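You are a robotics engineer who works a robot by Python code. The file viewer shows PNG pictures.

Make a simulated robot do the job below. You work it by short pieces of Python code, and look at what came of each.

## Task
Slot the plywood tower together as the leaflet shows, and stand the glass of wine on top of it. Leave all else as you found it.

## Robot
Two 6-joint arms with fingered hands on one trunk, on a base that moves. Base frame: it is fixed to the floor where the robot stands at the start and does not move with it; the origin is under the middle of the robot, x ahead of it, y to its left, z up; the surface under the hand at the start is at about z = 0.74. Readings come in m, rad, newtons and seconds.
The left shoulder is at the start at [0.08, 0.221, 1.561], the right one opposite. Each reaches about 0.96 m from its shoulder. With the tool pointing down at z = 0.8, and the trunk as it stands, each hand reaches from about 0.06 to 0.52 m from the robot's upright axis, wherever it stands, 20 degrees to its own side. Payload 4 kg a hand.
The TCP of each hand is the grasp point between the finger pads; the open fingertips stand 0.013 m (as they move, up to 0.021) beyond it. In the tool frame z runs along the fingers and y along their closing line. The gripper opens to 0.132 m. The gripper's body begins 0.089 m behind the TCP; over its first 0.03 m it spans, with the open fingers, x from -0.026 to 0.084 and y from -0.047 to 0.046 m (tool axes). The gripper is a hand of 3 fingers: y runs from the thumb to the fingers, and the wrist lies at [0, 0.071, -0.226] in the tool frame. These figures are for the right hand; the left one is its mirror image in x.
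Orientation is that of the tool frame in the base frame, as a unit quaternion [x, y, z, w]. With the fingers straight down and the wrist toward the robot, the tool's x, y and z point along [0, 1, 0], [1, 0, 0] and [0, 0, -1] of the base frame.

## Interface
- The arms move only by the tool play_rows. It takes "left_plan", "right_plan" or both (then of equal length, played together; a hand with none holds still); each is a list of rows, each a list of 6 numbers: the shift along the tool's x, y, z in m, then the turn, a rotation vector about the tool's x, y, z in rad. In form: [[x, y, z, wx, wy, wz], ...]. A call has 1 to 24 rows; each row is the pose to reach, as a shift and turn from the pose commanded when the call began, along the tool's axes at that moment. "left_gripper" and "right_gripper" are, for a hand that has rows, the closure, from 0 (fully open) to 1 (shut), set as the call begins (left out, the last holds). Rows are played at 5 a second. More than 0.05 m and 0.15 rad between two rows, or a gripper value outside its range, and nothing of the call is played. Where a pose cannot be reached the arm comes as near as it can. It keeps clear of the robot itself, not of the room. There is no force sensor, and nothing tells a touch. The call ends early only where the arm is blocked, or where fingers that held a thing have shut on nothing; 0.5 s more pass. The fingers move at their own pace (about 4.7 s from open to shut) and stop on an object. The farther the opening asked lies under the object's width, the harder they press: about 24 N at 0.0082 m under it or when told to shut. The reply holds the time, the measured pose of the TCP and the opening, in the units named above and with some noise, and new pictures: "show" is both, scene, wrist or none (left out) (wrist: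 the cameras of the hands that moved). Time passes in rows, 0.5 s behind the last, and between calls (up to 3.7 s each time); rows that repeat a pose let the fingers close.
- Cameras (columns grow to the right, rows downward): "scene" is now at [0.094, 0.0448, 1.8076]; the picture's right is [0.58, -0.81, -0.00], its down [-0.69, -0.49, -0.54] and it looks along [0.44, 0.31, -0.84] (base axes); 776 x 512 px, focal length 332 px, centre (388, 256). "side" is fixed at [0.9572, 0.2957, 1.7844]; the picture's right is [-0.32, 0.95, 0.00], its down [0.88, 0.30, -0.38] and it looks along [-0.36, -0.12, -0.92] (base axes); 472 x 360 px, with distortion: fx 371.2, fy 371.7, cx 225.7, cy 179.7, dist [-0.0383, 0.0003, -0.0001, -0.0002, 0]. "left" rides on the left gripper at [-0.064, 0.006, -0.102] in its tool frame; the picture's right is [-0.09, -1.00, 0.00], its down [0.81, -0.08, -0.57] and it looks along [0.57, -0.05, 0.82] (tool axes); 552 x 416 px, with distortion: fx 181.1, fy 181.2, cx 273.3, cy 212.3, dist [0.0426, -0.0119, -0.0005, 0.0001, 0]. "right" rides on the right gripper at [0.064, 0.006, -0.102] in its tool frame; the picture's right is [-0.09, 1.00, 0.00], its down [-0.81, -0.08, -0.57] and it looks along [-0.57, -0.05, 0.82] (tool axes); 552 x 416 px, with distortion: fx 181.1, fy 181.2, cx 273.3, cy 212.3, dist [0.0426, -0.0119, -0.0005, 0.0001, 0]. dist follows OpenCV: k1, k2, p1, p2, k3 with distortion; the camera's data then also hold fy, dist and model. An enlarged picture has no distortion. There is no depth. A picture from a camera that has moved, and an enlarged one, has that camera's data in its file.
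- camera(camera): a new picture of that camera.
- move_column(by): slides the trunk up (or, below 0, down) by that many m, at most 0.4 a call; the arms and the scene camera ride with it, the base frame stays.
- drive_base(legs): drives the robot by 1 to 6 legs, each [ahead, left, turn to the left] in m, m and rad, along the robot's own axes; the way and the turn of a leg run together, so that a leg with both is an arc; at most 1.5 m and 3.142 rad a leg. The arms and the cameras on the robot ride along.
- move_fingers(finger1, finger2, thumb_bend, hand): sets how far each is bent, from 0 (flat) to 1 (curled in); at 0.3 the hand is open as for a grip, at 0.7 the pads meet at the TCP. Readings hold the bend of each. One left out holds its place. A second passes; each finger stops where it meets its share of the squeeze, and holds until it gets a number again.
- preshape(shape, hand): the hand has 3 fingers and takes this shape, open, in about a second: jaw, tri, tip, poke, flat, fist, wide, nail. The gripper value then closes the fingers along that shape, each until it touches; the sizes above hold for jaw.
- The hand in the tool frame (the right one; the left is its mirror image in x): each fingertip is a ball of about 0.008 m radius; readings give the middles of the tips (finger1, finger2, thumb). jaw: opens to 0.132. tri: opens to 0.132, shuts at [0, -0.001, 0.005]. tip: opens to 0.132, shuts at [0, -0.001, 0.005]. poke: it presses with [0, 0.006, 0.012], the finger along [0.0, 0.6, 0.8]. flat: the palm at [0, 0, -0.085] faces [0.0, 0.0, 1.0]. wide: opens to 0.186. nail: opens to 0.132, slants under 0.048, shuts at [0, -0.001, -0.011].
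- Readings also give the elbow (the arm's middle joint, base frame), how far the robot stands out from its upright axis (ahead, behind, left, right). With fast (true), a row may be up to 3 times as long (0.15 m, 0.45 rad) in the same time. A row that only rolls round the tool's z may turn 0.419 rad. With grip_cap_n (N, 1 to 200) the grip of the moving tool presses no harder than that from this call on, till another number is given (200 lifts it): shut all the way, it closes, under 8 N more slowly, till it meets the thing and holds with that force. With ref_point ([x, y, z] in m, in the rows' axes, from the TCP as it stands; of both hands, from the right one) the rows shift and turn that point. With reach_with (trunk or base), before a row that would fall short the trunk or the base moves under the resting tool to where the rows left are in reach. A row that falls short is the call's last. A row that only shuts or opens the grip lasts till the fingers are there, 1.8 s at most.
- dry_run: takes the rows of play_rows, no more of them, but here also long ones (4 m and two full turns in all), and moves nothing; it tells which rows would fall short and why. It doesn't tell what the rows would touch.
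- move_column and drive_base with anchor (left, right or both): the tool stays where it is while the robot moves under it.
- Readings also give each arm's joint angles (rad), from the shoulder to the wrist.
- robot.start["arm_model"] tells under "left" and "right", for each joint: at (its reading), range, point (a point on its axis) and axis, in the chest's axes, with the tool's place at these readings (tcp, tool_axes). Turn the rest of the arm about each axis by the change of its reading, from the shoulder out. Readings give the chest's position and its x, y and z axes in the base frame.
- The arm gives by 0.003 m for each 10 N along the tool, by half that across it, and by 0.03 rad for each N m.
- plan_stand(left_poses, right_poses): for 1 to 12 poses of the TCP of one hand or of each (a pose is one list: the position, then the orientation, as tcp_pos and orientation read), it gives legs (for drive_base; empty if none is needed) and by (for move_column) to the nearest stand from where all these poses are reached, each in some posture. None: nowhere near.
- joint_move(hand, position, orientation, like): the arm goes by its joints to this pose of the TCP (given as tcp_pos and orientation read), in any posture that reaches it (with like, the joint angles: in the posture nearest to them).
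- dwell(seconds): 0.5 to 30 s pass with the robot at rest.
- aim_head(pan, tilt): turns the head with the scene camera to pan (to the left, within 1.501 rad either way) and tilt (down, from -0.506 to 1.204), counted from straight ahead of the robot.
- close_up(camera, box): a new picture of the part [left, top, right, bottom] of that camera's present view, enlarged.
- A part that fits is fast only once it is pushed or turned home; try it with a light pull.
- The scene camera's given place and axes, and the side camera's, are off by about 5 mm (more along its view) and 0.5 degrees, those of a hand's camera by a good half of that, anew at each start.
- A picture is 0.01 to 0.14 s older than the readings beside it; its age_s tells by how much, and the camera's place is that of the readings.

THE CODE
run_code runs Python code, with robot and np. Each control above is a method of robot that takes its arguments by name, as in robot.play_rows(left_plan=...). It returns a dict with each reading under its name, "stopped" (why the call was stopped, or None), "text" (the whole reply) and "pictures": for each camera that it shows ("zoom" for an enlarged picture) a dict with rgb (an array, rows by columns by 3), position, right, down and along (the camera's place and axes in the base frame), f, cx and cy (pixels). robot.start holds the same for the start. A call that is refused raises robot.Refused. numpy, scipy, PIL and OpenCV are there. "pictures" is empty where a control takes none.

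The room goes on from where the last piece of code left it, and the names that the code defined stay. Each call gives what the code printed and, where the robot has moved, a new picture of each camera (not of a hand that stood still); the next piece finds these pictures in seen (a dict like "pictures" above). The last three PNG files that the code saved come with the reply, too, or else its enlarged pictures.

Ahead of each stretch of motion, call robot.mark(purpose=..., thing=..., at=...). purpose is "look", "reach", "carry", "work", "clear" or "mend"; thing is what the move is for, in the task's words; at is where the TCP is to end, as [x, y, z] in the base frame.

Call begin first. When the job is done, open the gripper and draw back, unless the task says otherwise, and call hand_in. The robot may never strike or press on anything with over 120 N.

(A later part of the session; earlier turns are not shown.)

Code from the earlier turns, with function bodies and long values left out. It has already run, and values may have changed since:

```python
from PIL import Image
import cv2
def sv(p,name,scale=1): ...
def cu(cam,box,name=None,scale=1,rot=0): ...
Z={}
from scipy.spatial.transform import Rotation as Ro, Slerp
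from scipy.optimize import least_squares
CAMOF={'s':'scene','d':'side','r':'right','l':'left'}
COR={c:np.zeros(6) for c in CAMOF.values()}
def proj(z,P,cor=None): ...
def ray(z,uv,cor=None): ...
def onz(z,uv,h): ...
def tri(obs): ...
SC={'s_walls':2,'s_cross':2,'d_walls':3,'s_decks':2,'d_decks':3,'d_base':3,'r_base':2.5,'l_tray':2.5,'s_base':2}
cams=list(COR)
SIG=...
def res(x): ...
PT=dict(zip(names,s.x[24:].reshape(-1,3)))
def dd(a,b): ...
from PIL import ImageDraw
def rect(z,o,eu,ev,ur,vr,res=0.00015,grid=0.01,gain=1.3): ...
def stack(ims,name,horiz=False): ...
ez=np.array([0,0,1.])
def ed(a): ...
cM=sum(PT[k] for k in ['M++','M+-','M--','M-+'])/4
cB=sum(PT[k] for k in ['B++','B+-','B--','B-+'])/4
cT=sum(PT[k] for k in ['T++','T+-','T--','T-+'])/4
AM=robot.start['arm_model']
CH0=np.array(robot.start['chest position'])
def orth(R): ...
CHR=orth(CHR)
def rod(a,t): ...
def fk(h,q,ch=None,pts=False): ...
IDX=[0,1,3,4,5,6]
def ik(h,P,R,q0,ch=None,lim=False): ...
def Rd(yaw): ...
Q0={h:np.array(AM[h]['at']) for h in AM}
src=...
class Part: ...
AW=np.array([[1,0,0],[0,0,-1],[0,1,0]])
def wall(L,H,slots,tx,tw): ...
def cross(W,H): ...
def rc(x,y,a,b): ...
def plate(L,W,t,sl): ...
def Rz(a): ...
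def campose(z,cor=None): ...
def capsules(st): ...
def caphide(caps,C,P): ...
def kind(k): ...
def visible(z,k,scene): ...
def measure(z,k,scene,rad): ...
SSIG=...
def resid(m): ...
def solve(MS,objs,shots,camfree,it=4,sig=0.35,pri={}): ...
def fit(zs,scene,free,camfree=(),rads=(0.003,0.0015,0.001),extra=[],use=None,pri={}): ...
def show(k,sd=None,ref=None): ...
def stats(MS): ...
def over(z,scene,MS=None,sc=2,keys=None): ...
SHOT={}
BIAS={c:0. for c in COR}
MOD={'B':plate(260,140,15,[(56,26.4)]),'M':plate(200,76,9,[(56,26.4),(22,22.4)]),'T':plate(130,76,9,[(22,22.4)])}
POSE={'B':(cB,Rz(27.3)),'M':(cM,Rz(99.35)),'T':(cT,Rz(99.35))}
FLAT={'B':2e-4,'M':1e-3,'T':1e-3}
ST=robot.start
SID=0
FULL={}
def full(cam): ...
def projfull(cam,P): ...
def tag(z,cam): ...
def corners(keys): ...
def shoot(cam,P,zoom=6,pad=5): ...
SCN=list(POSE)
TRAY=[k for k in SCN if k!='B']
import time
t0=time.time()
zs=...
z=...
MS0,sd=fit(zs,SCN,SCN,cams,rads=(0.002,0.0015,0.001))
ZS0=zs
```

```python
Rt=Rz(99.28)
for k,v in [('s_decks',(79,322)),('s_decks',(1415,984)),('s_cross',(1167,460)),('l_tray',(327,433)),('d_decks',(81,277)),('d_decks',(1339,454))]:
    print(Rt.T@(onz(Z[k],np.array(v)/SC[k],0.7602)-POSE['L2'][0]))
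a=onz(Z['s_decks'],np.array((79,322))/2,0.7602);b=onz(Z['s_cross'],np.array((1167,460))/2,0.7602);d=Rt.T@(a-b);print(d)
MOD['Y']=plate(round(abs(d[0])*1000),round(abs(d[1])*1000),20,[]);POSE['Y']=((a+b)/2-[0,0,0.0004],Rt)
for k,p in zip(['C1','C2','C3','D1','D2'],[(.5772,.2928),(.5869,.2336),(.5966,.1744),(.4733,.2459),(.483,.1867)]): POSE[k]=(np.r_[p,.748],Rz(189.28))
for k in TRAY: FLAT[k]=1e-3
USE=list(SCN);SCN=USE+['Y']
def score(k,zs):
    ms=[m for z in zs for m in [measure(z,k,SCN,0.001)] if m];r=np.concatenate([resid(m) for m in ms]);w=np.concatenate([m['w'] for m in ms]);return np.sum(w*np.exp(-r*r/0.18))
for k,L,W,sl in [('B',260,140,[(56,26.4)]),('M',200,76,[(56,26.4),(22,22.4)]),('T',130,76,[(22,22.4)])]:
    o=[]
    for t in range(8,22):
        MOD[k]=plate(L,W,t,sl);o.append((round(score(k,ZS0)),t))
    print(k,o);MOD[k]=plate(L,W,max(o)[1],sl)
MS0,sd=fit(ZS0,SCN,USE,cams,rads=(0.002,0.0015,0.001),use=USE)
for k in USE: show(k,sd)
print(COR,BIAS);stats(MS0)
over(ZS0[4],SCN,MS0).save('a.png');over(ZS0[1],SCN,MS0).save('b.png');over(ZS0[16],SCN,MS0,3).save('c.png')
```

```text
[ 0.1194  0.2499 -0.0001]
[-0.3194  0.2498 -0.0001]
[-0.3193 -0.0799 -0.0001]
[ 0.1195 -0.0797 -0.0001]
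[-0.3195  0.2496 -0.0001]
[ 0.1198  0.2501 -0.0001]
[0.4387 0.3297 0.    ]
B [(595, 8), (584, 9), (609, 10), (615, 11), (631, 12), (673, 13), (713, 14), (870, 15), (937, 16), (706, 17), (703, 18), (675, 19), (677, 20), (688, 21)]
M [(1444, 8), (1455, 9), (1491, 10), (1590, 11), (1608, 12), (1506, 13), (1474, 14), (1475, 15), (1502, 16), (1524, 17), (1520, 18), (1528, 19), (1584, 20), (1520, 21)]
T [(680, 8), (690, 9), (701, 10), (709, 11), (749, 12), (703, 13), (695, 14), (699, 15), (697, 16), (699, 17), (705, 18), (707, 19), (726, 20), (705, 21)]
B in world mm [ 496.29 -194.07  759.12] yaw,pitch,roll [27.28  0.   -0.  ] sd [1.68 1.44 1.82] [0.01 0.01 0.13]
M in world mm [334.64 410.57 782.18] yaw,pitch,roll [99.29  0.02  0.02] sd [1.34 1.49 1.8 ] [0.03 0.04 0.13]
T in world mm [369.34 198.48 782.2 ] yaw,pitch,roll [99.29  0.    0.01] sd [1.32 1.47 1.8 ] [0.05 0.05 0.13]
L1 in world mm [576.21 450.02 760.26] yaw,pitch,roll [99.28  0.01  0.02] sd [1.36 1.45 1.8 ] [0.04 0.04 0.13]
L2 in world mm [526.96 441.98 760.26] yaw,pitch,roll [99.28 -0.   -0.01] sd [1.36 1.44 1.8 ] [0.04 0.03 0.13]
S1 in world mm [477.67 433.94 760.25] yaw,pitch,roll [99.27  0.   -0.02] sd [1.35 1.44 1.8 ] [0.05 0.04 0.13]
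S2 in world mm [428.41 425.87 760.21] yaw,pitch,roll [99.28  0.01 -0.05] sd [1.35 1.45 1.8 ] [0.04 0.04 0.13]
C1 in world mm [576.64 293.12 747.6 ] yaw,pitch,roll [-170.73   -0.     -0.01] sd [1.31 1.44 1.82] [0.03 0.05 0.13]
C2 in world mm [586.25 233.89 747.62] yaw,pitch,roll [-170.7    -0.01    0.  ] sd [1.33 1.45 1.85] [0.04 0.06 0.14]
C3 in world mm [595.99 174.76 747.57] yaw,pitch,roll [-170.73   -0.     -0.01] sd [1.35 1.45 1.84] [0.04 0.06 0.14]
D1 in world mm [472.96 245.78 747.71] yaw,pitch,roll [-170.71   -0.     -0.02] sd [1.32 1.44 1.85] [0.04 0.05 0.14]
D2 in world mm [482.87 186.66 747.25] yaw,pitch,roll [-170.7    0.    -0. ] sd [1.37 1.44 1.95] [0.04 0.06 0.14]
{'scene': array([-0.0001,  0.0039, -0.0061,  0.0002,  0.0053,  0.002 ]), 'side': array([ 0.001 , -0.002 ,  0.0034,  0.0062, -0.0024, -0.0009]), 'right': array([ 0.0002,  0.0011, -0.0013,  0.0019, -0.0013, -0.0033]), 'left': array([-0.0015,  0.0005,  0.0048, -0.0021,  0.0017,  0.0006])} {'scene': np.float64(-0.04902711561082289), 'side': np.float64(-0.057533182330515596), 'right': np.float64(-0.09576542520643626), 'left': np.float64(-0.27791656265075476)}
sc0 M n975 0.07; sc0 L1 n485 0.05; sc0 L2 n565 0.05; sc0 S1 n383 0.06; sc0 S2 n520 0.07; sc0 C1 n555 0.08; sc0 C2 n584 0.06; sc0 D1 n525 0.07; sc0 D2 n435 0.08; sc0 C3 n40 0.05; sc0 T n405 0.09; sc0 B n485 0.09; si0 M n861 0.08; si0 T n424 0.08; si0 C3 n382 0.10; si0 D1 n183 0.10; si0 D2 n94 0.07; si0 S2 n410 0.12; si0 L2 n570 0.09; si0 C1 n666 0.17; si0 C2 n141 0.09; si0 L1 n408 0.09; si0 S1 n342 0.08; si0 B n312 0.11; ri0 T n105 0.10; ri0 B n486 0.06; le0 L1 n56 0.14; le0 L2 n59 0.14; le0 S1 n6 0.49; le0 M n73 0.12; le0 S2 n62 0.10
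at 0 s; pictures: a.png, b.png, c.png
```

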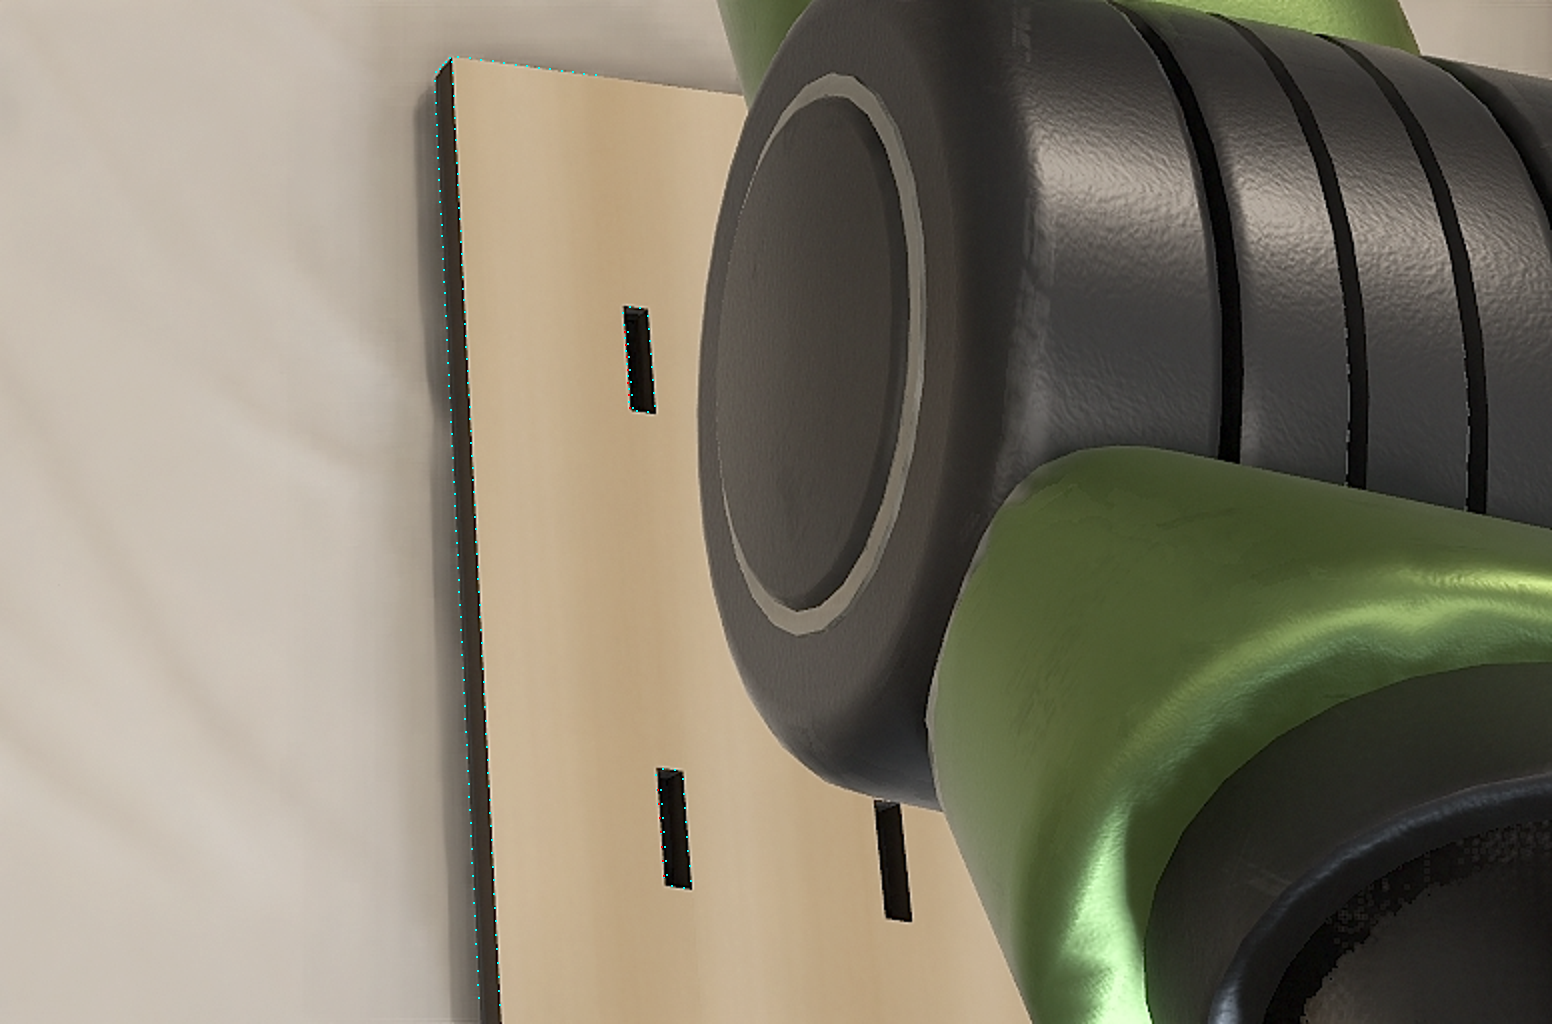

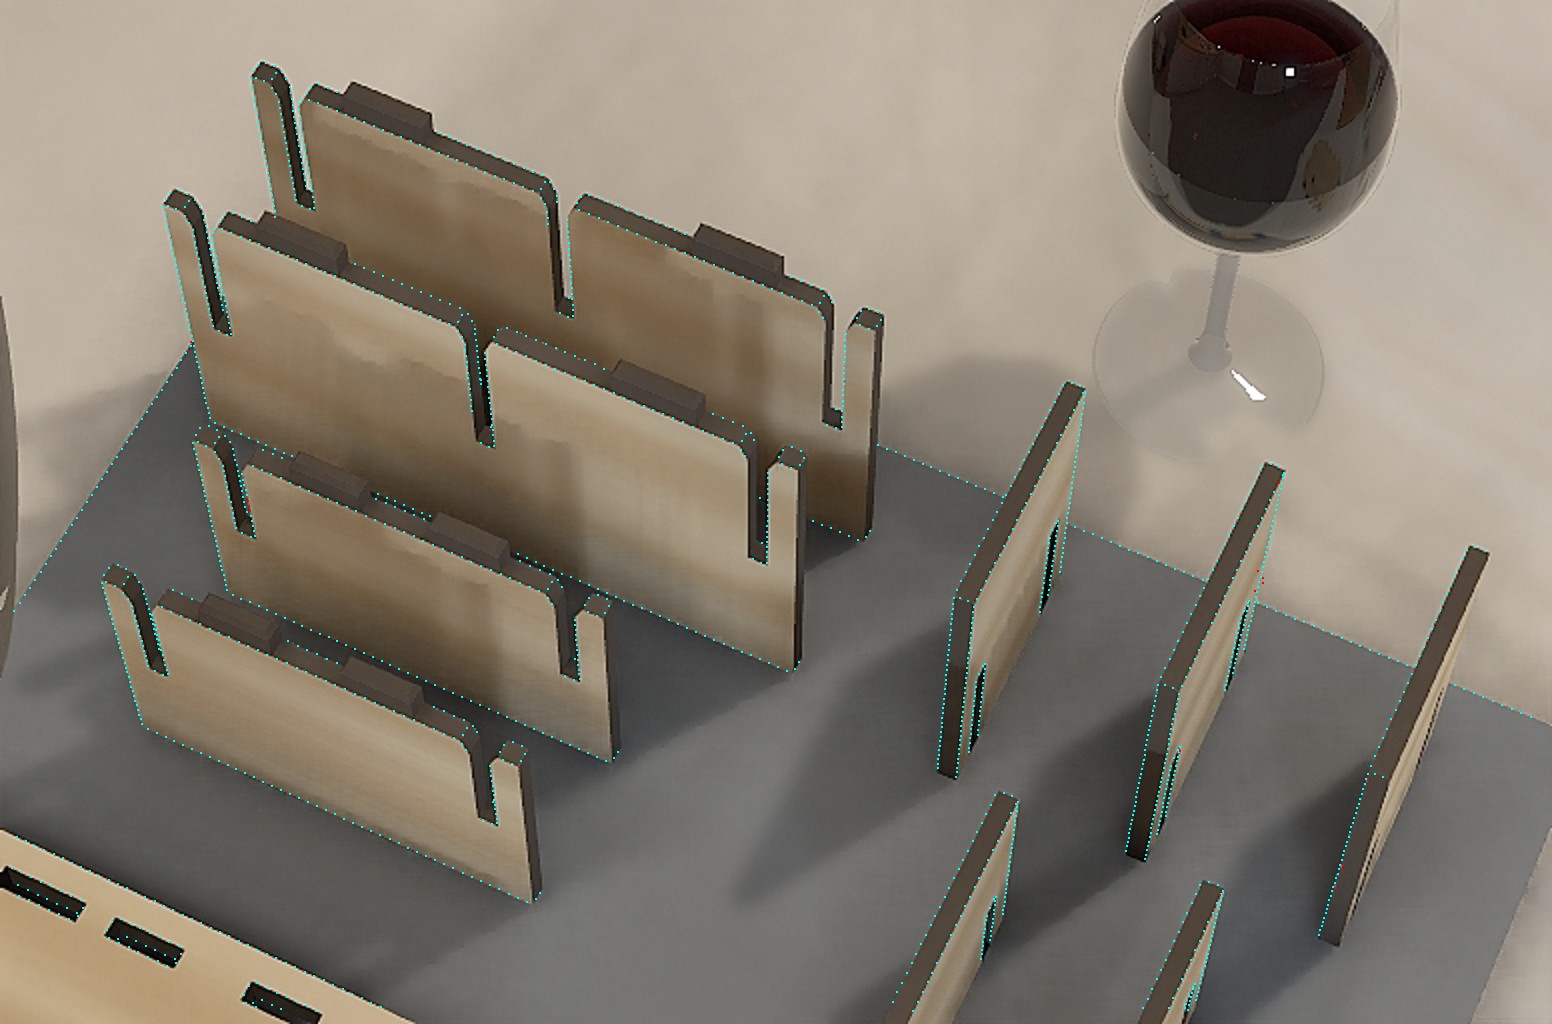

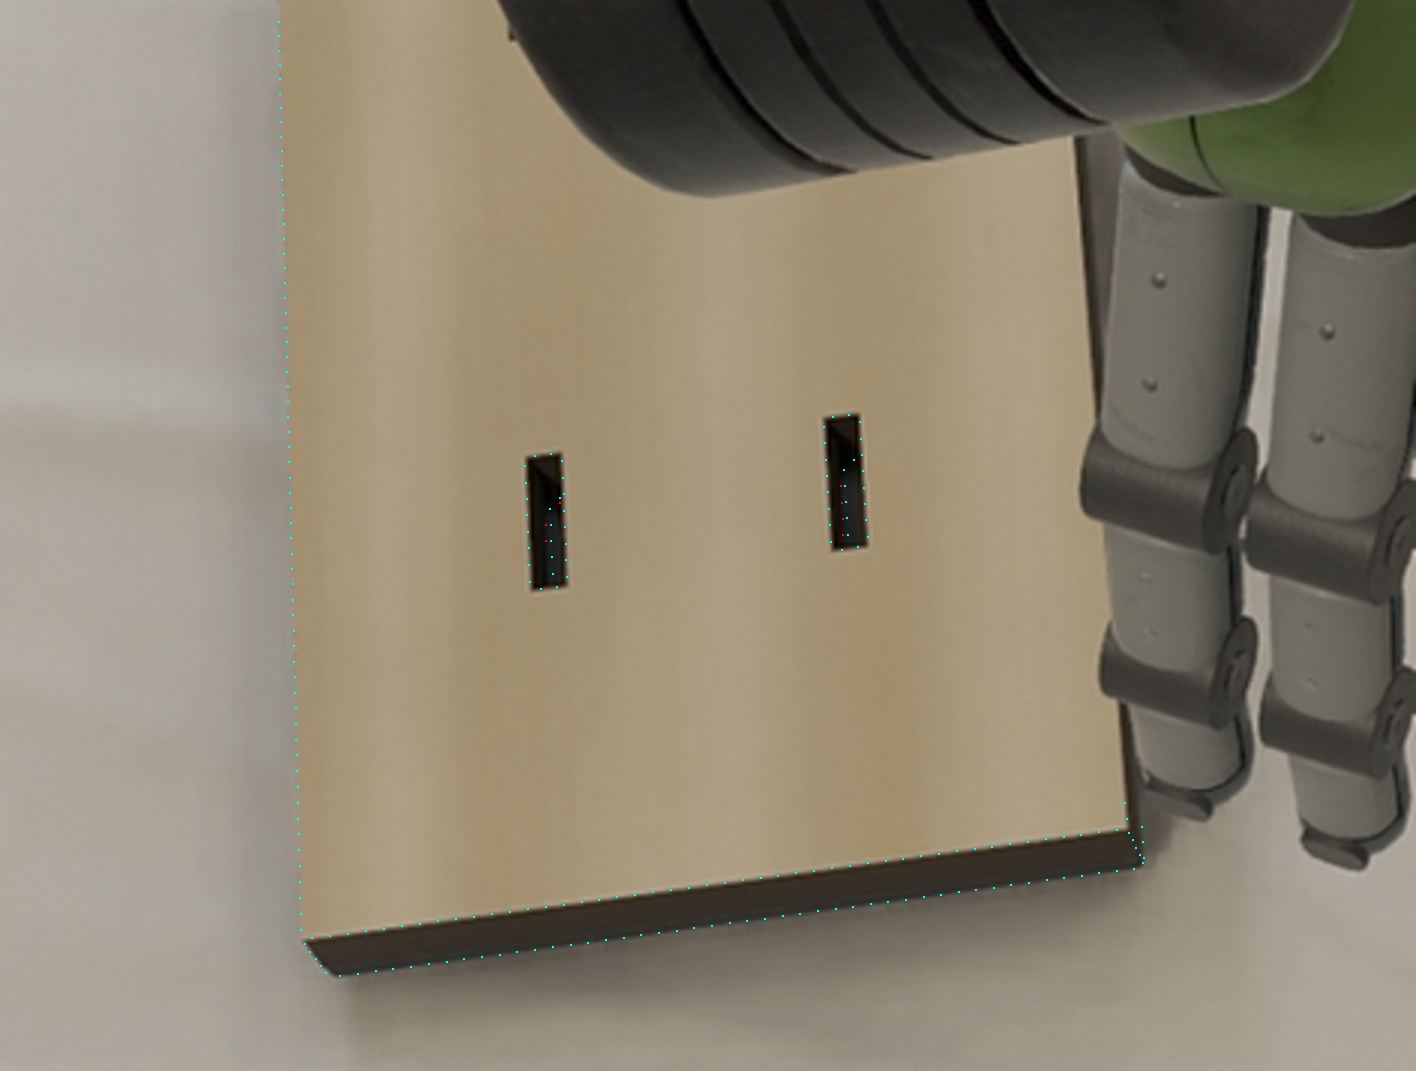

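```python
for k in Z: Z[k]['shot']=(Z[k]['cam'],0)
S0=dict(robot.start['pictures']['scene'],cam='scene',shot=('scene',0));D0=dict(robot.start['pictures']['side'],cam='side',shot=('side',0))
c=onz(Z['r_base'],np.array([947,957])/2.5,0.74);print('box corner',c,onz(D0,(72,137),.74),onz(D0,(38,217),.74),onz(S0,(604,332),.74))
for h in(1.0,1.1,1.15,1.2): print(h,onz(S0,(736,370),h))
print('leaflet',onz(S0,(472,277),.74),onz(S0,(589,322),.74),tri([(S0,(503,200)),(D0,(170,290))]))
Z['s_glass']=cu('scene',[365,205,495,290],'a.png',2);Z['d_glass']=cu('side',[222,203,301,263],'b.png',3)
for k in('s_glass','d_glass'): tag(Z[k],CAMOF[k[0]])
cu('scene',[520,220,776,512],'c.png',1.5)
```

```text
box corner [ 0.5554 -0.3657  0.74  ] [ 0.5556 -0.3622  0.74  ] [ 0.8266 -0.3298  0.74  ] [ 0.8244 -0.3295  0.74  ]
1.0 [ 0.7319 -0.5243  1.    ]
1.1 [ 0.6525 -0.4546  1.1   ]
1.15 [ 0.6128 -0.4197  1.15  ]
1.2 [ 0.5732 -0.3848  1.2   ]
leaflet [0.7576 0.1296 0.74  ] [ 0.8309 -0.2775  0.74  ] [0.9088 0.1589 1.002 ]
at 0 s; pictures: a.png, b.png, c.png
```

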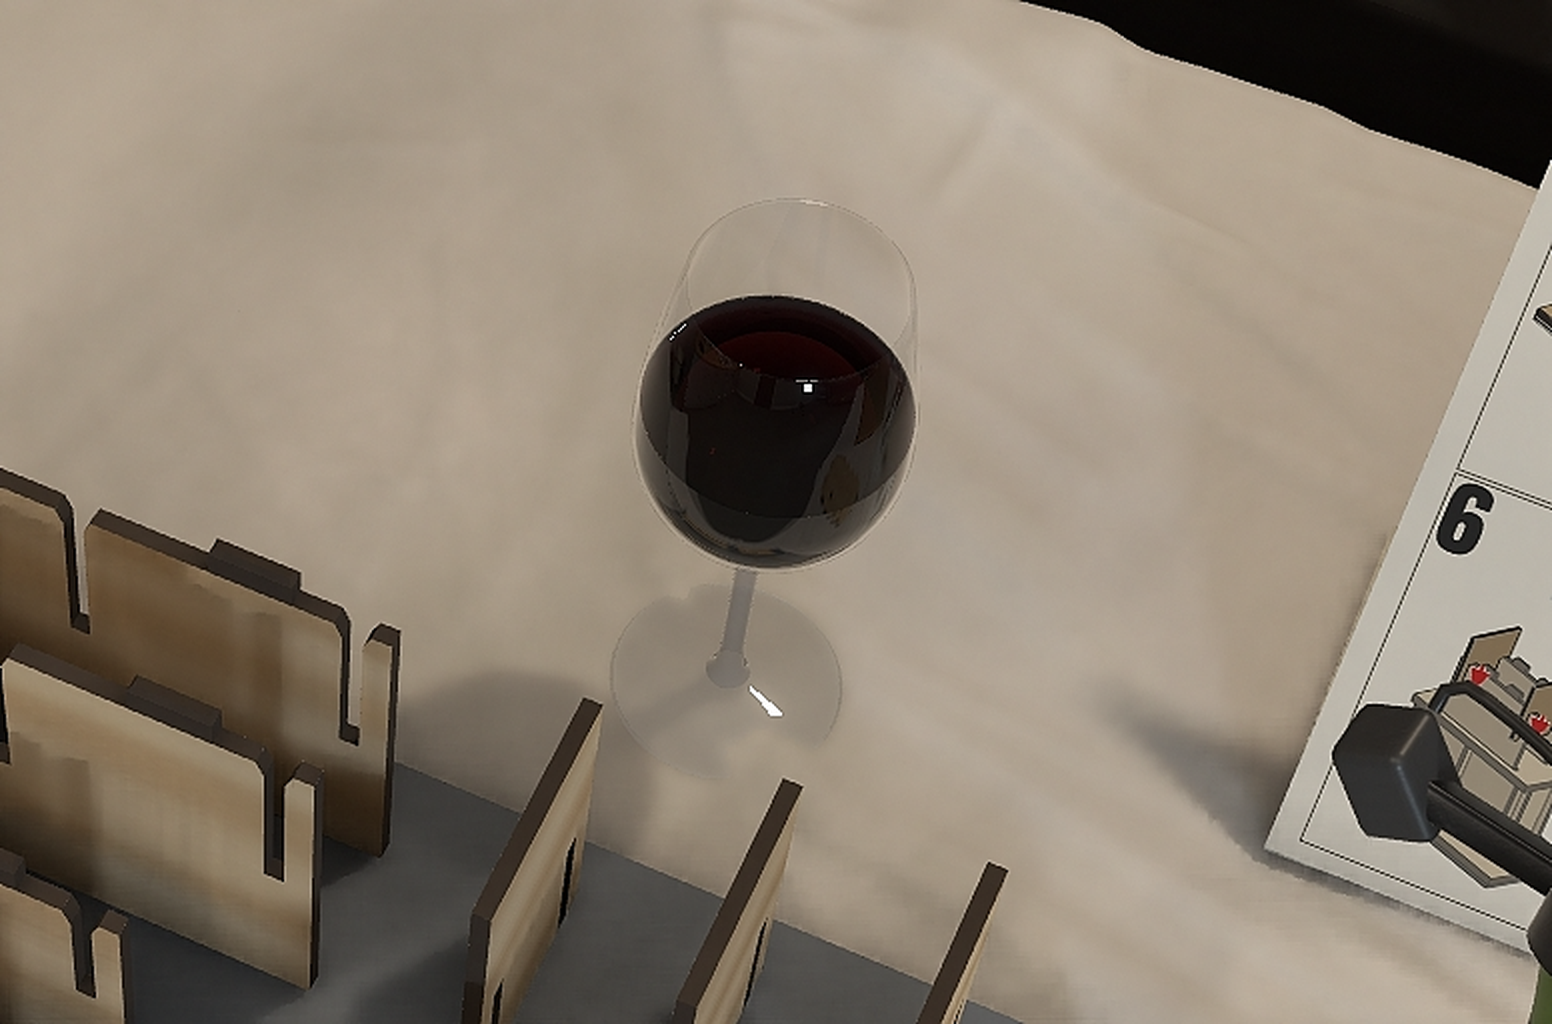

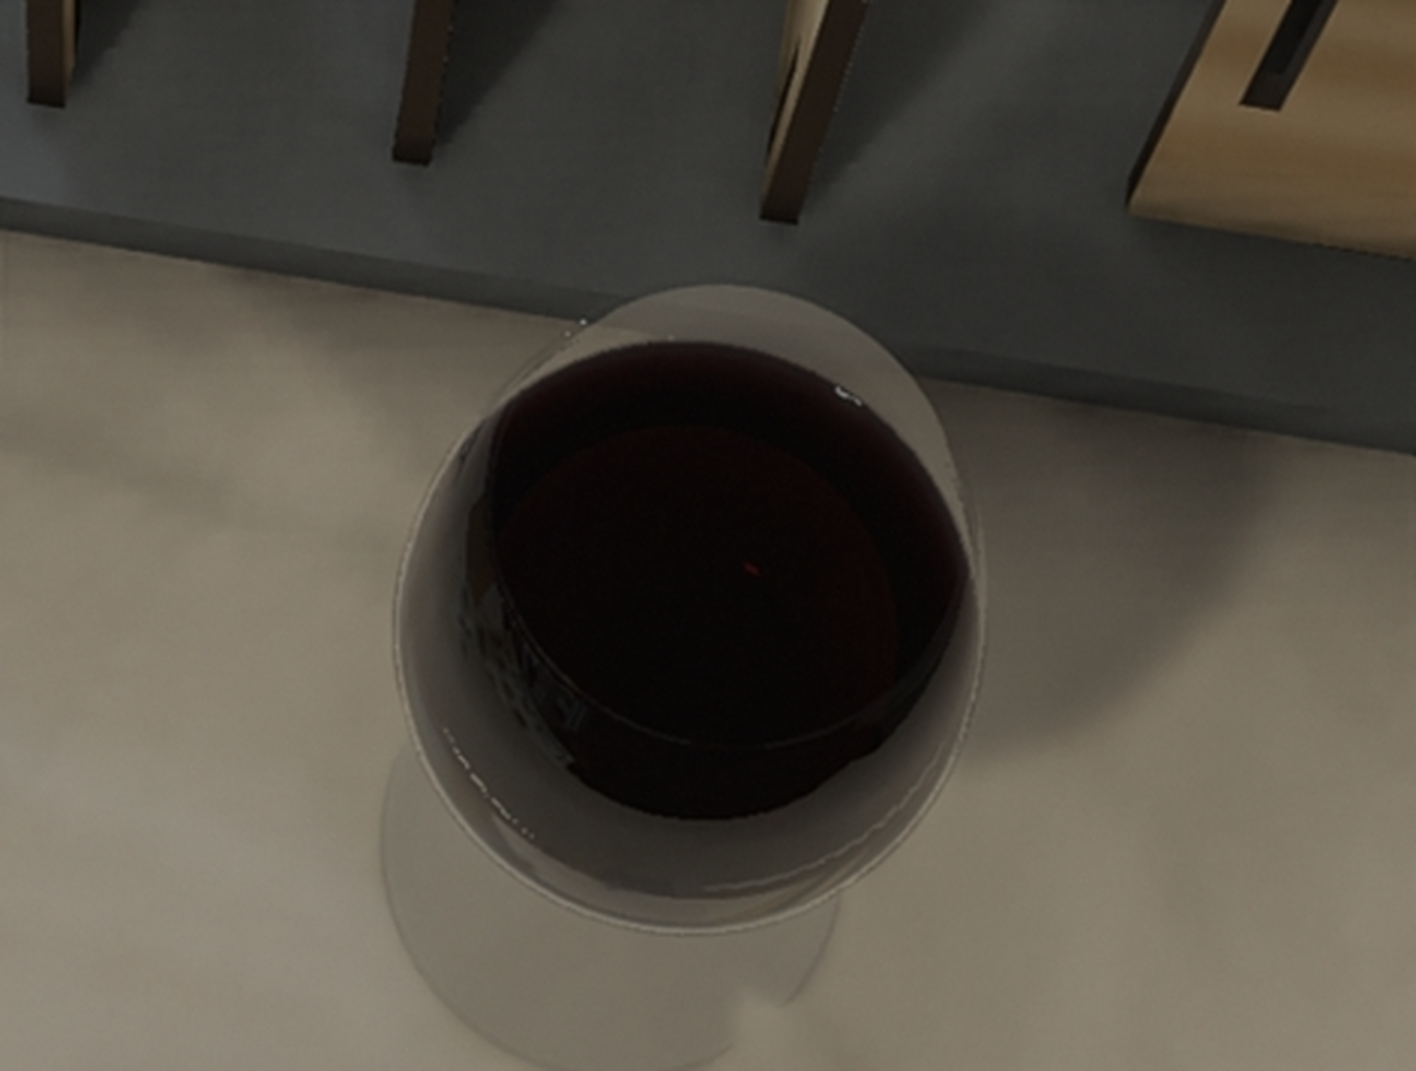

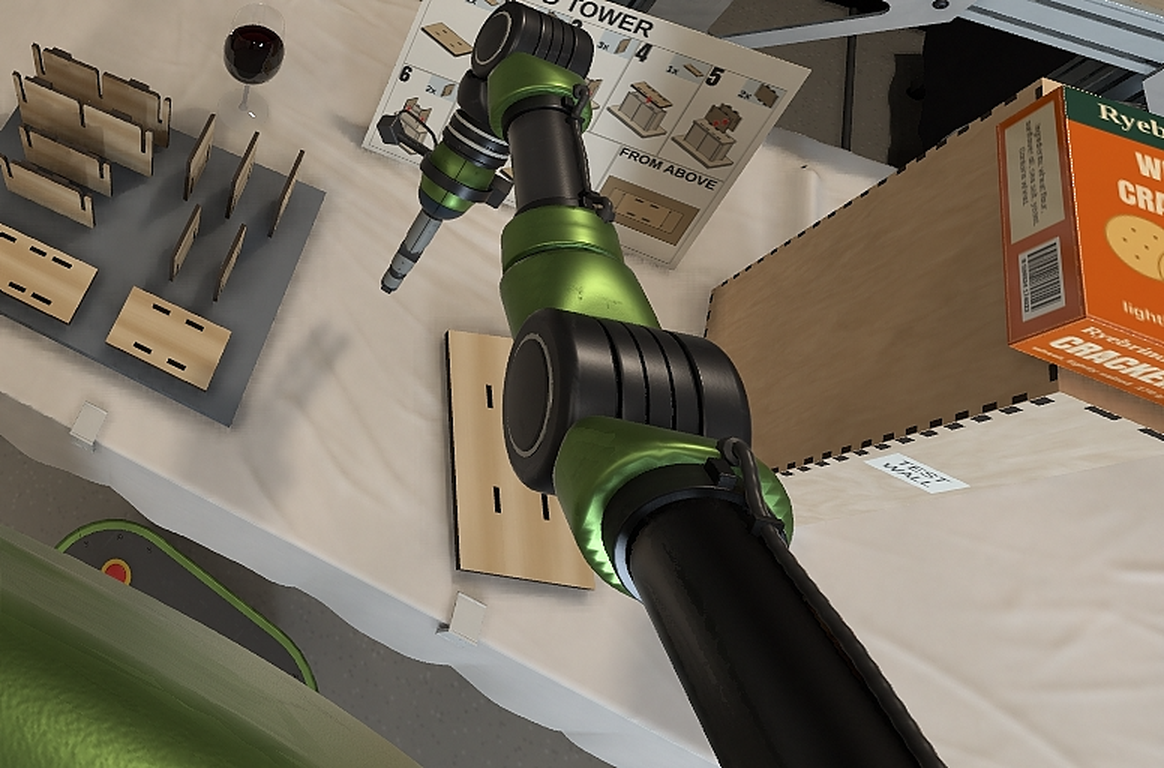

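```python
def Bp(x,y,z): return POSE['B'][0]+POSE['B'][1]@np.array([x,y,z])
def ikg(h,P,yaw,ch):
    sh=ch+np.array([.075,.22 if h=='left' else -.22,0]);W=np.array(P)+0.071*ed(yaw);az=np.arctan2(*(W-sh)[1::-1]);rel=np.radians(yaw)-az;s=1 if h=='left' else -1
    q0=[s*az,.4,0,1.1,s*0.6*np.sin(rel),-1.5,s*rel]
    q,e,m=ik(h,np.array(P),Rd(yaw),q0,ch)
    return (min(m,q[3]-0.45) if e<1e-3 else -0.25-e*10),q
def P_(k,z): return np.r_[POSE[k][0][:2],z]
G={
'L':[(P_('L1',.86),189.3),(P_('L1',1.0),189.3),(P_('L2',1.0),189.3),(Bp(0,-.026,.1),117.3),(Bp(0,.026,.2),117.3)],
'Ca':[(P_(k,z),99.3) for k in('C1','C3') for z in(.85,.95)]+[(Bp(x,0,z),27.3) for x in(-.088,.088) for z in(.1,.245)],
'Cb':[(P_(k,z),-80.7) for k in('C1','C3') for z in(.85,.95)]+[(Bp(x,0,z),-152.7) for x in(-.088,.088) for z in(.1,.245)],
'M':[(P_('M',.778),189.3),(P_('M',.9),189.3),(Bp(0,0,.125),117.3)],
'S':[(P_('S1',.83),189.3),(P_('S2',.95),189.3),(Bp(0,0,.2),117.3),(Bp(0,0,.28),117.3)],
'Da':[(P_(k,z),99.3) for k in('D1','D2') for z in(.82,.9)]+[(Bp(x,0,z),27.3) for x in(-.053,.053) for z in(.2,.315)],
'Db':[(P_(k,z),-80.7) for k in('D1','D2') for z in(.82,.9)]+[(Bp(x,0,z),-152.7) for x in(-.053,.053) for z in(.2,.315)],
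'T':[(P_('T',.778),189.3),(P_('T',.9),189.3),(Bp(0,0,.26),117.3)],
'Tb':[(P_('T',.778),9.3),(P_('T',.83),9.3)]}
for dy in(0,-.1,-.2):
    for dz in(0,-.05,-.1,-.15,-.2,-.25):
        print(dy,dz,{g:round(min(ikg('left',P,y,CH0+[0,dy,dz])[0] for P,y in v),2).item() for g,v in G.items()})
```

```text
0 0 {'L': -0.27, 'Ca': -0.98, 'Cb': -0.59, 'M': 0.36, 'S': 0.24, 'Da': -0.4, 'Db': 0.25, 'T': -0.78, 'Tb': 0.03}
0 -0.05 {'L': 0.18, 'Ca': -0.74, 'Cb': -0.33, 'M': 0.35, 'S': 0.21, 'Da': -0.02, 'Db': 0.13, 'T': -0.67, 'Tb': -0.13}
0 -0.1 {'L': 0.15, 'Ca': -0.52, 'Cb': 0.03, 'M': 0.29, 'S': 0.18, 'Da': -0.12, 'Db': 0.02, 'T': -0.6, 'Tb': -0.27}
0 -0.15 {'L': 0.12, 'Ca': -0.33, 'Cb': -0.07, 'M': 0.25, 'S': 0.15, 'Da': -0.2, 'Db': -0.09, 'T': -0.55, 'Tb': -0.42}
0 -0.2 {'L': 0.1, 'Ca': -0.16, 'Cb': -0.16, 'M': 0.21, 'S': 0.13, 'Da': -0.27, 'Db': -0.19, 'T': -0.5, 'Tb': -0.56}
0 -0.25 {'L': 0.07, 'Ca': -0.23, 'Cb': -0.24, 'M': 0.12, 'S': 0.1, 'Da': -0.32, 'Db': -0.28, 'T': -0.47, 'Tb': -0.7}
-0.1 0 {'L': 0.04, 'Ca': -0.67, 'Cb': -0.03, 'M': 0.59, 'S': 0.38, 'Da': -0.11, 'Db': 0.29, 'T': 0.05, 'Tb': 0.02}
-0.1 -0.05 {'L': 0.37, 'Ca': -0.42, 'Cb': 0.24, 'M': 0.5, 'S': 0.34, 'Da': -0.21, 'Db': 0.19, 'T': 0.03, 'Tb': -0.14}
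-0.1 -0.1 {'L': 0.32, 'Ca': -0.16, 'Cb': 0.14, 'M': 0.44, 'S': 0.29, 'Da': -0.3, 'Db': 0.09, 'T': 0.01, 'Tb': -0.29}
-0.1 -0.15 {'L': 0.28, 'Ca': -0.26, 'Cb': 0.04, 'M': 0.39, 'S': 0.25, 'Da': -0.38, 'Db': 0.0, 'T': -0.01, 'Tb': -0.43}
-0.1 -0.2 {'L': 0.25, 'Ca': -0.34, 'Cb': -0.05, 'M': 0.34, 'S': 0.21, 'Da': -0.44, 'Db': -0.08, 'T': -0.02, 'Tb': -0.57}
-0.1 -0.25 {'L': 0.21, 'Ca': -0.42, 'Cb': -0.14, 'M': 0.28, 'S': 0.14, 'Da': -0.49, 'Db': -0.16, 'T': -0.04, 'Tb': -0.72}
-0.2 0 {'L': -0.64, 'Ca': -0.64, 'Cb': -0.34, 'M': 0.26, 'S': -0.28, 'Da': -0.27, 'Db': 0.33, 'T': 0.5, 'Tb': 0.08}
-0.2 -0.05 {'L': -0.36, 'Ca': -0.38, 'Cb': 0.25, 'M': 0.59, 'S': 0.34, 'Da': -0.37, 'Db': 0.22, 'T': 0.43, 'Tb': -0.08}
-0.2 -0.1 {'L': 0.17, 'Ca': -0.31, 'Cb': 0.21, 'M': 0.63, 'S': 0.39, 'Da': -0.46, 'Db': 0.11, 'T': 0.38, 'Tb': -0.23}
-0.2 -0.15 {'L': 0.43, 'Ca': -0.41, 'Cb': 0.1, 'M': 0.52, 'S': 0.27, 'Da': -0.53, 'Db': -0.0, 'T': 0.32, 'Tb': -0.37}
-0.2 -0.2 {'L': 0.31, 'Ca': -0.5, 'Cb': -0.01, 'M': 0.4, 'S': 0.14, 'Da': -0.59, 'Db': -0.1, 'T': 0.19, 'Tb': -0.51}
-0.2 -0.25 {'L': 0.18, 'Ca': -0.57, 'Cb': -0.11, 'M': 0.28, 'S': 0.02, 'Da': -2.22, 'Db': -0.19, 'T': 0.07, 'Tb': -0.64}
at 0 s; pictures: none, as the robot has not moved
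```

```python
def Rd(yaw,tilt=0):
    y=ed(yaw);z=-ez;return np.stack([np.cross(y,z),y,z],1)@Ro.from_euler('y',tilt,degrees=True).as_matrix()
def ikR(h,P,R,ch):
    sh=ch+np.array([.075,.22 if h=='left' else -.22,0]);W=np.array(P)+R@[0,.071,-.226];az=np.arctan2(*(W-sh)[1::-1]);rel=(np.arctan2(R[1,1],R[0,1])-az+np.pi)%(2*np.pi)-np.pi;s=1 if h=='left' else -1
    q,e,m=ik(h,np.array(P),R,[s*az,.4,0,1.1,s*0.6*np.sin(rel),-1.5,s*rel],ch)
    return (min(m,q[3]-0.45) if e<1e-3 else -0.25-e*10),q
print(Rd(27.3,-25)@[0,.071,-.226])
for dy in(0,-.15):
  for tl in(-15,-25,-35):
    for dz in(-.05,-.1,-.15):
        print(dy,tl,dz,{g:[round(ikR('left',P,Rd(y,tl),CH0+[0,dy,dz])[0],2).item() for P,y in G[g]] for g in('Ca','Da')})
for P,y in G['L']+G['M']+G['S']: print(P,y,ikR('left',P,Rd(y),CH0+[0,0,-.1]))
for P in([.3,-.42,.95],[.25,-.42,.95],[.33,-.45,.95]):
    for y in(-90,90,120,150): print(P,y,ikR('right',P,Rd(y),CH0+[0,0,-.1]))
```

```text
[0.0193 0.1174 0.2048]
0 -15 -0.05 {'Ca': [0.64, 0.42, 0.78, 0.59, 0.42, 0.26, -0.45, 0.19], 'Da': [0.7, 0.52, 0.82, 0.64, 0.33, 0.1, 0.29, 0.05]}
0 -15 -0.1 {'Ca': [0.53, 0.31, 0.7, 0.48, 0.47, 0.16, -0.01, 0.09], 'Da': [0.59, 0.41, 0.71, 0.53, 0.22, 0.01, 0.18, -0.03]}
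0 -15 -0.15 {'Ca': [0.42, 0.21, 0.59, 0.37, 0.35, 0.07, 0.31, -0.0], 'Da': [0.48, 0.3, 0.59, 0.41, 0.13, -0.06, 0.08, -0.11]}
0 -25 -0.05 {'Ca': [0.76, 0.55, 0.87, 0.74, 0.56, 0.36, -0.31, 0.25], 'Da': [0.84, 0.68, 0.98, 0.76, 0.42, 0.2, 0.35, 0.13]}
0 -25 -0.1 {'Ca': [0.66, 0.45, 0.85, 0.63, 0.56, 0.27, 0.26, 0.15], 'Da': [0.74, 0.57, 0.86, 0.61, 0.32, 0.11, 0.25, 0.05]}
0 -25 -0.15 {'Ca': [0.55, 0.34, 0.74, 0.51, 0.45, 0.18, 0.35, 0.07], 'Da': [0.64, 0.46, 0.7, 0.48, 0.22, 0.03, 0.15, -0.02]}
0 -35 -0.05 {'Ca': [0.89, 0.7, 0.9, 0.87, 0.62, 0.48, -0.11, 0.32], 'Da': [0.91, 0.75, 0.91, 0.75, 0.52, 0.31, 0.42, 0.22]}
0 -35 -0.1 {'Ca': [0.79, 0.6, 1.02, 0.74, 0.66, 0.39, 0.37, 0.23], 'Da': [0.85, 0.59, 0.85, 0.59, 0.43, 0.23, 0.33, 0.14]}
0 -35 -0.15 {'Ca': [0.7, 0.49, 0.87, 0.62, 0.56, 0.3, 0.41, 0.16], 'Da': [0.68, 0.45, 0.68, 0.45, 0.34, 0.15, 0.25, 0.08]}
-0.15 -15 -0.05 {'Ca': [0.46, 0.28, 0.63, 0.41, 0.33, 0.02, 0.25, -0.06], 'Da': [0.47, 0.29, 0.55, 0.37, 0.08, -0.15, 0.03, -0.2]}
-0.15 -15 -0.1 {'Ca': [0.4, 0.18, 0.52, 0.3, 0.22, -0.08, 0.16, -0.16], 'Da': [0.35, 0.18, 0.44, 0.27, -0.02, -0.23, -0.07, -0.28]}
-0.15 -15 -0.15 {'Ca': [0.28, 0.09, 0.41, 0.2, 0.11, -0.17, 0.04, -0.25], 'Da': [0.24, 0.08, 0.33, 0.16, -0.12, -0.3, -0.17, -0.35]}
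-0.15 -25 -0.05 {'Ca': [0.58, 0.38, 0.74, 0.53, 0.41, 0.12, 0.35, -0.0], 'Da': [0.56, 0.39, 0.66, 0.5, 0.16, -0.05, 0.09, -0.12]}
-0.15 -25 -0.1 {'Ca': [0.48, 0.28, 0.63, 0.42, 0.3, 0.03, 0.21, -0.09], 'Da': [0.45, 0.29, 0.56, 0.39, 0.07, -0.13, -0.0, -0.19]}
-0.15 -25 -0.15 {'Ca': [0.38, 0.19, 0.53, 0.32, 0.2, -0.06, 0.09, -0.17], 'Da': [0.35, 0.19, 0.46, 0.29, -0.02, -0.2, -0.09, -0.26]}
-0.15 -35 -0.05 {'Ca': [0.63, 0.48, 0.8, 0.66, 0.49, 0.22, 0.38, 0.07], 'Da': [0.64, 0.49, 0.76, 0.62, 0.25, 0.06, 0.16, -0.03]}
-0.15 -35 -0.1 {'Ca': [0.58, 0.39, 0.76, 0.56, 0.39, 0.13, 0.25, -0.02], 'Da': [0.54, 0.4, 0.67, 0.52, 0.16, -0.02, 0.07, -0.1]}
-0.15 -35 -0.15 {'Ca': [0.48, 0.3, 0.66, 0.47, 0.3, 0.05, 0.15, -0.09], 'Da': [0.45, 0.3, 0.58, 0.43, 0.08, -0.09, -0.01, -0.16]}
[0.5762 0.45   0.86  ] 189.3 (np.float64(0.24398887639474198), array([ 0.4726,  0.2701,  0.    ,  1.3427,  0.2431, -0.953 ,  2.758 ]))
[0.5762 0.45   1.    ] 189.3 (np.float64(0.14927983007859957), array([ 0.4726,  0.319 ,  0.    ,  1.6856,  0.2032, -1.3354,  2.8527]))
[0.527 0.442 1.   ] 189.3 (np.float64(0.17040612980603065), array([ 0.5079,  0.2011,  0.    ,  1.852 ,  0.2232, -1.3895,  2.8316]))
[ 0.5082 -0.2172  0.8591] 117.3 (np.float64(0.3135259872748044), array([-0.7567,  0.4792,  0.    ,  1.0254,  0.2858, -0.8557,  2.6884]))
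[ 0.4844 -0.171   0.9591] 117.3 (np.float64(0.2388028318906512), array([-0.7219,  0.3342,  0.    ,  1.5403,  0.2515, -1.2217,  2.7632]))
[0.3346 0.4106 0.778 ] 189.3 (np.float64(0.6755697213036829), array([ 0.767 , -0.3008,  0.    ,  1.7253,  0.4925, -0.8832,  2.3264]))
[0.3346 0.4106 0.9   ] 189.3 (np.float64(0.4625164805455553), array([ 0.767 , -0.3273,  0.    ,  2.1031,  0.4027, -1.2008,  2.5019]))
[ 0.4963 -0.1941  0.8841] 117.3 (np.float64(0.29058418343494674), array([-0.7401,  0.3887,  0.    ,  1.24  ,  0.2718, -0.9796,  2.7114]))
[0.4777 0.4339 0.83  ] 189.3 (np.float64(0.34405537610819037), array([ 0.5518,  0.0143,  0.    ,  1.5785,  0.3036, -0.9552,  2.6579]))
[0.4284 0.4259 0.95  ] 189.3 (np.float64(0.2863764908581343), array([ 0.6075, -0.0775,  0.    ,  2.0293,  0.2901, -1.3146,  2.7156]))
[ 0.4963 -0.1941  0.9591] 117.3 (np.float64(0.22941861476015868), array([-0.7401,  0.4005,  0.    ,  1.4407,  0.2429, -1.1851,  2.7726]))
[ 0.4963 -0.1941  1.0391] 117.3 (np.float64(0.17880274747562686), array([-0.7401,  0.4579,  0.    ,  1.5915,  0.2287, -1.3877,  2.8232]))
[0.3, -0.42, 0.95] -90 (np.float64(-0.40544446715789517), array([ 0.8833, -0.0573,  0.    ,  2.0085,  0.659 , -2.4126,  1.0852]))
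[0.3, -0.42, 0.95] 90 (np.float64(0.3274435211977913), array([ 0.5236, -0.3112,  0.    ,  2.2382, -0.5907, -1.5368, -2.1941]))
[0.3, -0.42, 0.95] 120 (np.float64(0.26719942526256135), array([ 0.636 , -0.3824,  0.    ,  2.2899, -0.2729, -1.2631, -2.7348]))
[0.3, -0.42, 0.95] 150 (np.float64(0.13271875397780208), array([ 0.7952, -0.39  ,  0.    ,  2.2952,  0.1841, -1.2309,  2.8693]))
[0.25, -0.42, 0.95] -90 (np.float64(-0.4721180364029549), array([ 1.0048, -0.1351,  0.    ,  2.0867,  0.595 , -2.4792,  0.943 ]))
[0.25, -0.42, 0.95] 90 (np.float64(0.2413956237689261), array([ 0.6411, -0.4344,  0.    ,  2.3242, -0.5459, -1.4458, -2.2677]))
[0.25, -0.42, 0.95] 120 (np.float64(0.1250455230433074), array([ 0.7906, -0.4975,  0.    ,  2.3622, -0.1766, -1.1885, -2.8769]))
[0.25, -0.42, 0.95] 150 (np.float64(0.20978727253927065), array([ 0.978 , -0.4862,  0.    ,  2.3558,  0.3032, -1.2384,  2.6816]))
[0.33, -0.45, 0.95] -90 (np.float64(-0.3896943518223974), array([ 0.8727,  0.0525,  0.    ,  1.8865,  0.6555, -2.3968,  1.0857]))
[0.33, -0.45, 0.95] 90 (np.float64(0.4228870454387428), array([ 0.5607, -0.1959,  0.    ,  2.1427, -0.576 , -1.5343, -2.2339]))
[0.33, -0.45, 0.95] 120 (np.float64(0.23710747952797195), array([ 0.6591, -0.2613,  0.    ,  2.1987, -0.2561, -1.2862, -2.7649]))
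[0.33, -0.45, 0.95] 150 (np.float64(0.12523402379068438), array([ 0.7937, -0.2674,  0.    ,  2.2038,  0.1812, -1.2613,  2.8767]))
at 0 s; pictures: none, as the robot has not moved
```

```python
def meas(h,st=None):
    st=st or ST;return np.array(st[h+'_tcp_pos']),Ro.from_quat(st[h+'_orientation']).as_matrix()
CMD={h:meas(h) for h in('left','right')};LOG=[]
def rows_of(h,poses):
    p0,R0=CMD[h];return [[float(v) for v in np.r_[R0.T@(p-p0),Ro.from_matrix(R0.T@R).as_rotvec()]] for p,R in poses]
def prof(n,ramp=3):
    v=np.minimum(1,np.minimum(np.arange(1,n+1),np.arange(n,0,-1))/(ramp+1.));return np.cumsum(v)/v.sum()
def line(a,b,n,ramp=2):
    w=Ro.from_matrix(b[1]@a[1].T).as_rotvec();return [(a[0]+s*(b[0]-a[0]),Ro.from_rotvec(s*w).as_matrix()@a[1]) for s in prof(n,ramp)]
def upd(r,hands=('left',)):
    global ST,SID
    ST=r;SID+=1;LOG.append((SID,dict(CMD),{k:v for k,v in r.items() if k!='pictures'}))
    if r['stopped']: print('STOPPED',r['stopped']);print(r['text'])
    ex=[k for k in r if k not in robot.start]
    if ex: print({k:r[k] for k in ex})
    for h in hands:
        p,R=meas(h);print(SID,'t',r['t'],h,p,'err mm',((p-CMD[h][0])*1000).round(1),'deg',np.degrees(Ro.from_matrix(R@CMD[h][1].T).as_rotvec()).round(2),'gap',r[h+'_finger_gap'],'q',r[h+'_joint angles'],'chest',r['chest position'])
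def play(left=None,right=None,**kw):
    P={h:v for h,v in(('left',left),('right',right)) if v}
    r=robot.play_rows(**{h+'_plan':rows_of(h,v) for h,v in P.items()},**kw)
    for h,v in P.items(): CMD[h]=v[-1]
    upd(r,list(P));return r
def dry(left=None,right=None):
    P={h:v for h,v in(('left',left),('right',right)) if v}
    for h,v in P.items():
        rw=np.vstack([np.zeros(6),rows_of(h,v)]);pp=[CMD[h]]+v
        print(h,'max step',np.linalg.norm(np.diff(rw[:,:3],axis=0),axis=1).max().round(4),max(Ro.from_matrix(a[1].T@b[1]).magnitude() for a,b in zip(pp,pp[1:])),'margins',[round(float(ikR(h,p,R,np.array(ST['chest position']))[0]),2) for p,R in v])
    print(robot.dry_run(**{h+'_plan':rows_of(h,v) for h,v in P.items()})['text'])
s=prof(24,1)
a=CMD['left'][0];b=P_('L1',1.025)
pl=[(a+(b-a)*np.array([min(1,t*1.5),t,t*t]),Rd(189.28*t)) for t in s]
a=CMD['right'][0];b=np.array([.31,-.42,1.06])
pr=[(a+(b-a)*np.array([t**1.6,t**1.3,t**3]),Rd(120*(1-(1-t)**1.6))) for t in s]
dry(pl,pr)
print(np.array([p for p,R in pr]))
```

```text
left max step 0.0112 0.14363300905108153 margins [-0.01, -0.04, -0.07, -0.07, -0.07, -0.07, -0.05, -0.03, 0.0, 0.04, 0.09, 0.15, 0.21, 0.28, 0.36, 0.44, 0.51, 0.58, 0.65, 0.72, 0.64, 0.47, 0.29, 0.19]
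right max step 0.0318 0.14185958769298812 margins [0.01, -0.04, -0.09, -0.13, -0.15, -0.17, -0.17, -0.15, -0.12, -0.09, -0.04, 0.02, 0.08, 0.14, 0.21, 0.28, 0.35, 0.43, 0.47, 0.41, 0.36, 0.32, 0.28, 0.27]
left hand would fall short: row 1, 2, 3, 4, 5, 6, 7, 8, 9, 10, 11, 12, 13, 14, 23, 24 (row 1: joint 5 at its end (1 is at the shoulder); short by 0.004 m and 0.052 rad; another posture of the arm reaches the last pose; with reach_with the robot looks for a place from which the rows are in reach)
right hand would fall short: row 2, 3, 4, 5, 6, 7, 8, 9, 10, 11, 12, 13, 14, 15, 16, 17, 18, 19, 20, 21, 22, 23, 24 (row 2: joint 5 at its end (1 is at the shoulder); short by 0.012 m and 0.157 rad; another posture of the arm reaches the last pose; with reach_with the robot looks for a place from which the rows are in reach)
left fingertips at the last pose, as now bent (base frame): [[0.501, 0.449, 1.022], [0.505, 0.425, 1.022], [0.65, 0.461, 1.023]]
right fingertips at the last pose, as now bent (base frame): [[0.261, -0.366, 1.054], [0.282, -0.354, 1.054], [0.346, -0.488, 1.055]]
[[ 0.5674  0.0168  0.9734]
 [ 0.5647  0.0072  0.9734]
 [ 0.5606 -0.0048  0.9735]
 [ 0.5553 -0.0182  0.9737]
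 [ 0.549  -0.0329  0.974 ]
 [ 0.5419 -0.0487  0.9746]
 [ 0.5338 -0.0653  0.9754]
 [ 0.5251 -0.0827  0.9764]
 [ 0.5155 -0.1008  0.9778]
 [ 0.5053 -0.1195  0.9795]
 [ 0.4944 -0.1389  0.9816]
 [ 0.4829 -0.1588  0.9842]
 [ 0.4707 -0.1793  0.9873]
 [ 0.458  -0.2002  0.9909]
 [ 0.4447 -0.2216  0.9951]
 [ 0.4308 -0.2435  0.9999]
 [ 0.4164 -0.2658  1.0054]
 [ 0.4014 -0.2885  1.0115]
 [ 0.3859 -0.3116  1.0185]
 [ 0.3699 -0.3351  1.0262]
 [ 0.3534 -0.3589  1.0347]
 [ 0.3364 -0.3831  1.0441]
 [ 0.3189 -0.4076  1.0545]
 [ 0.31   -0.42    1.06  ]]
at 0 s; pictures: scene, side
```

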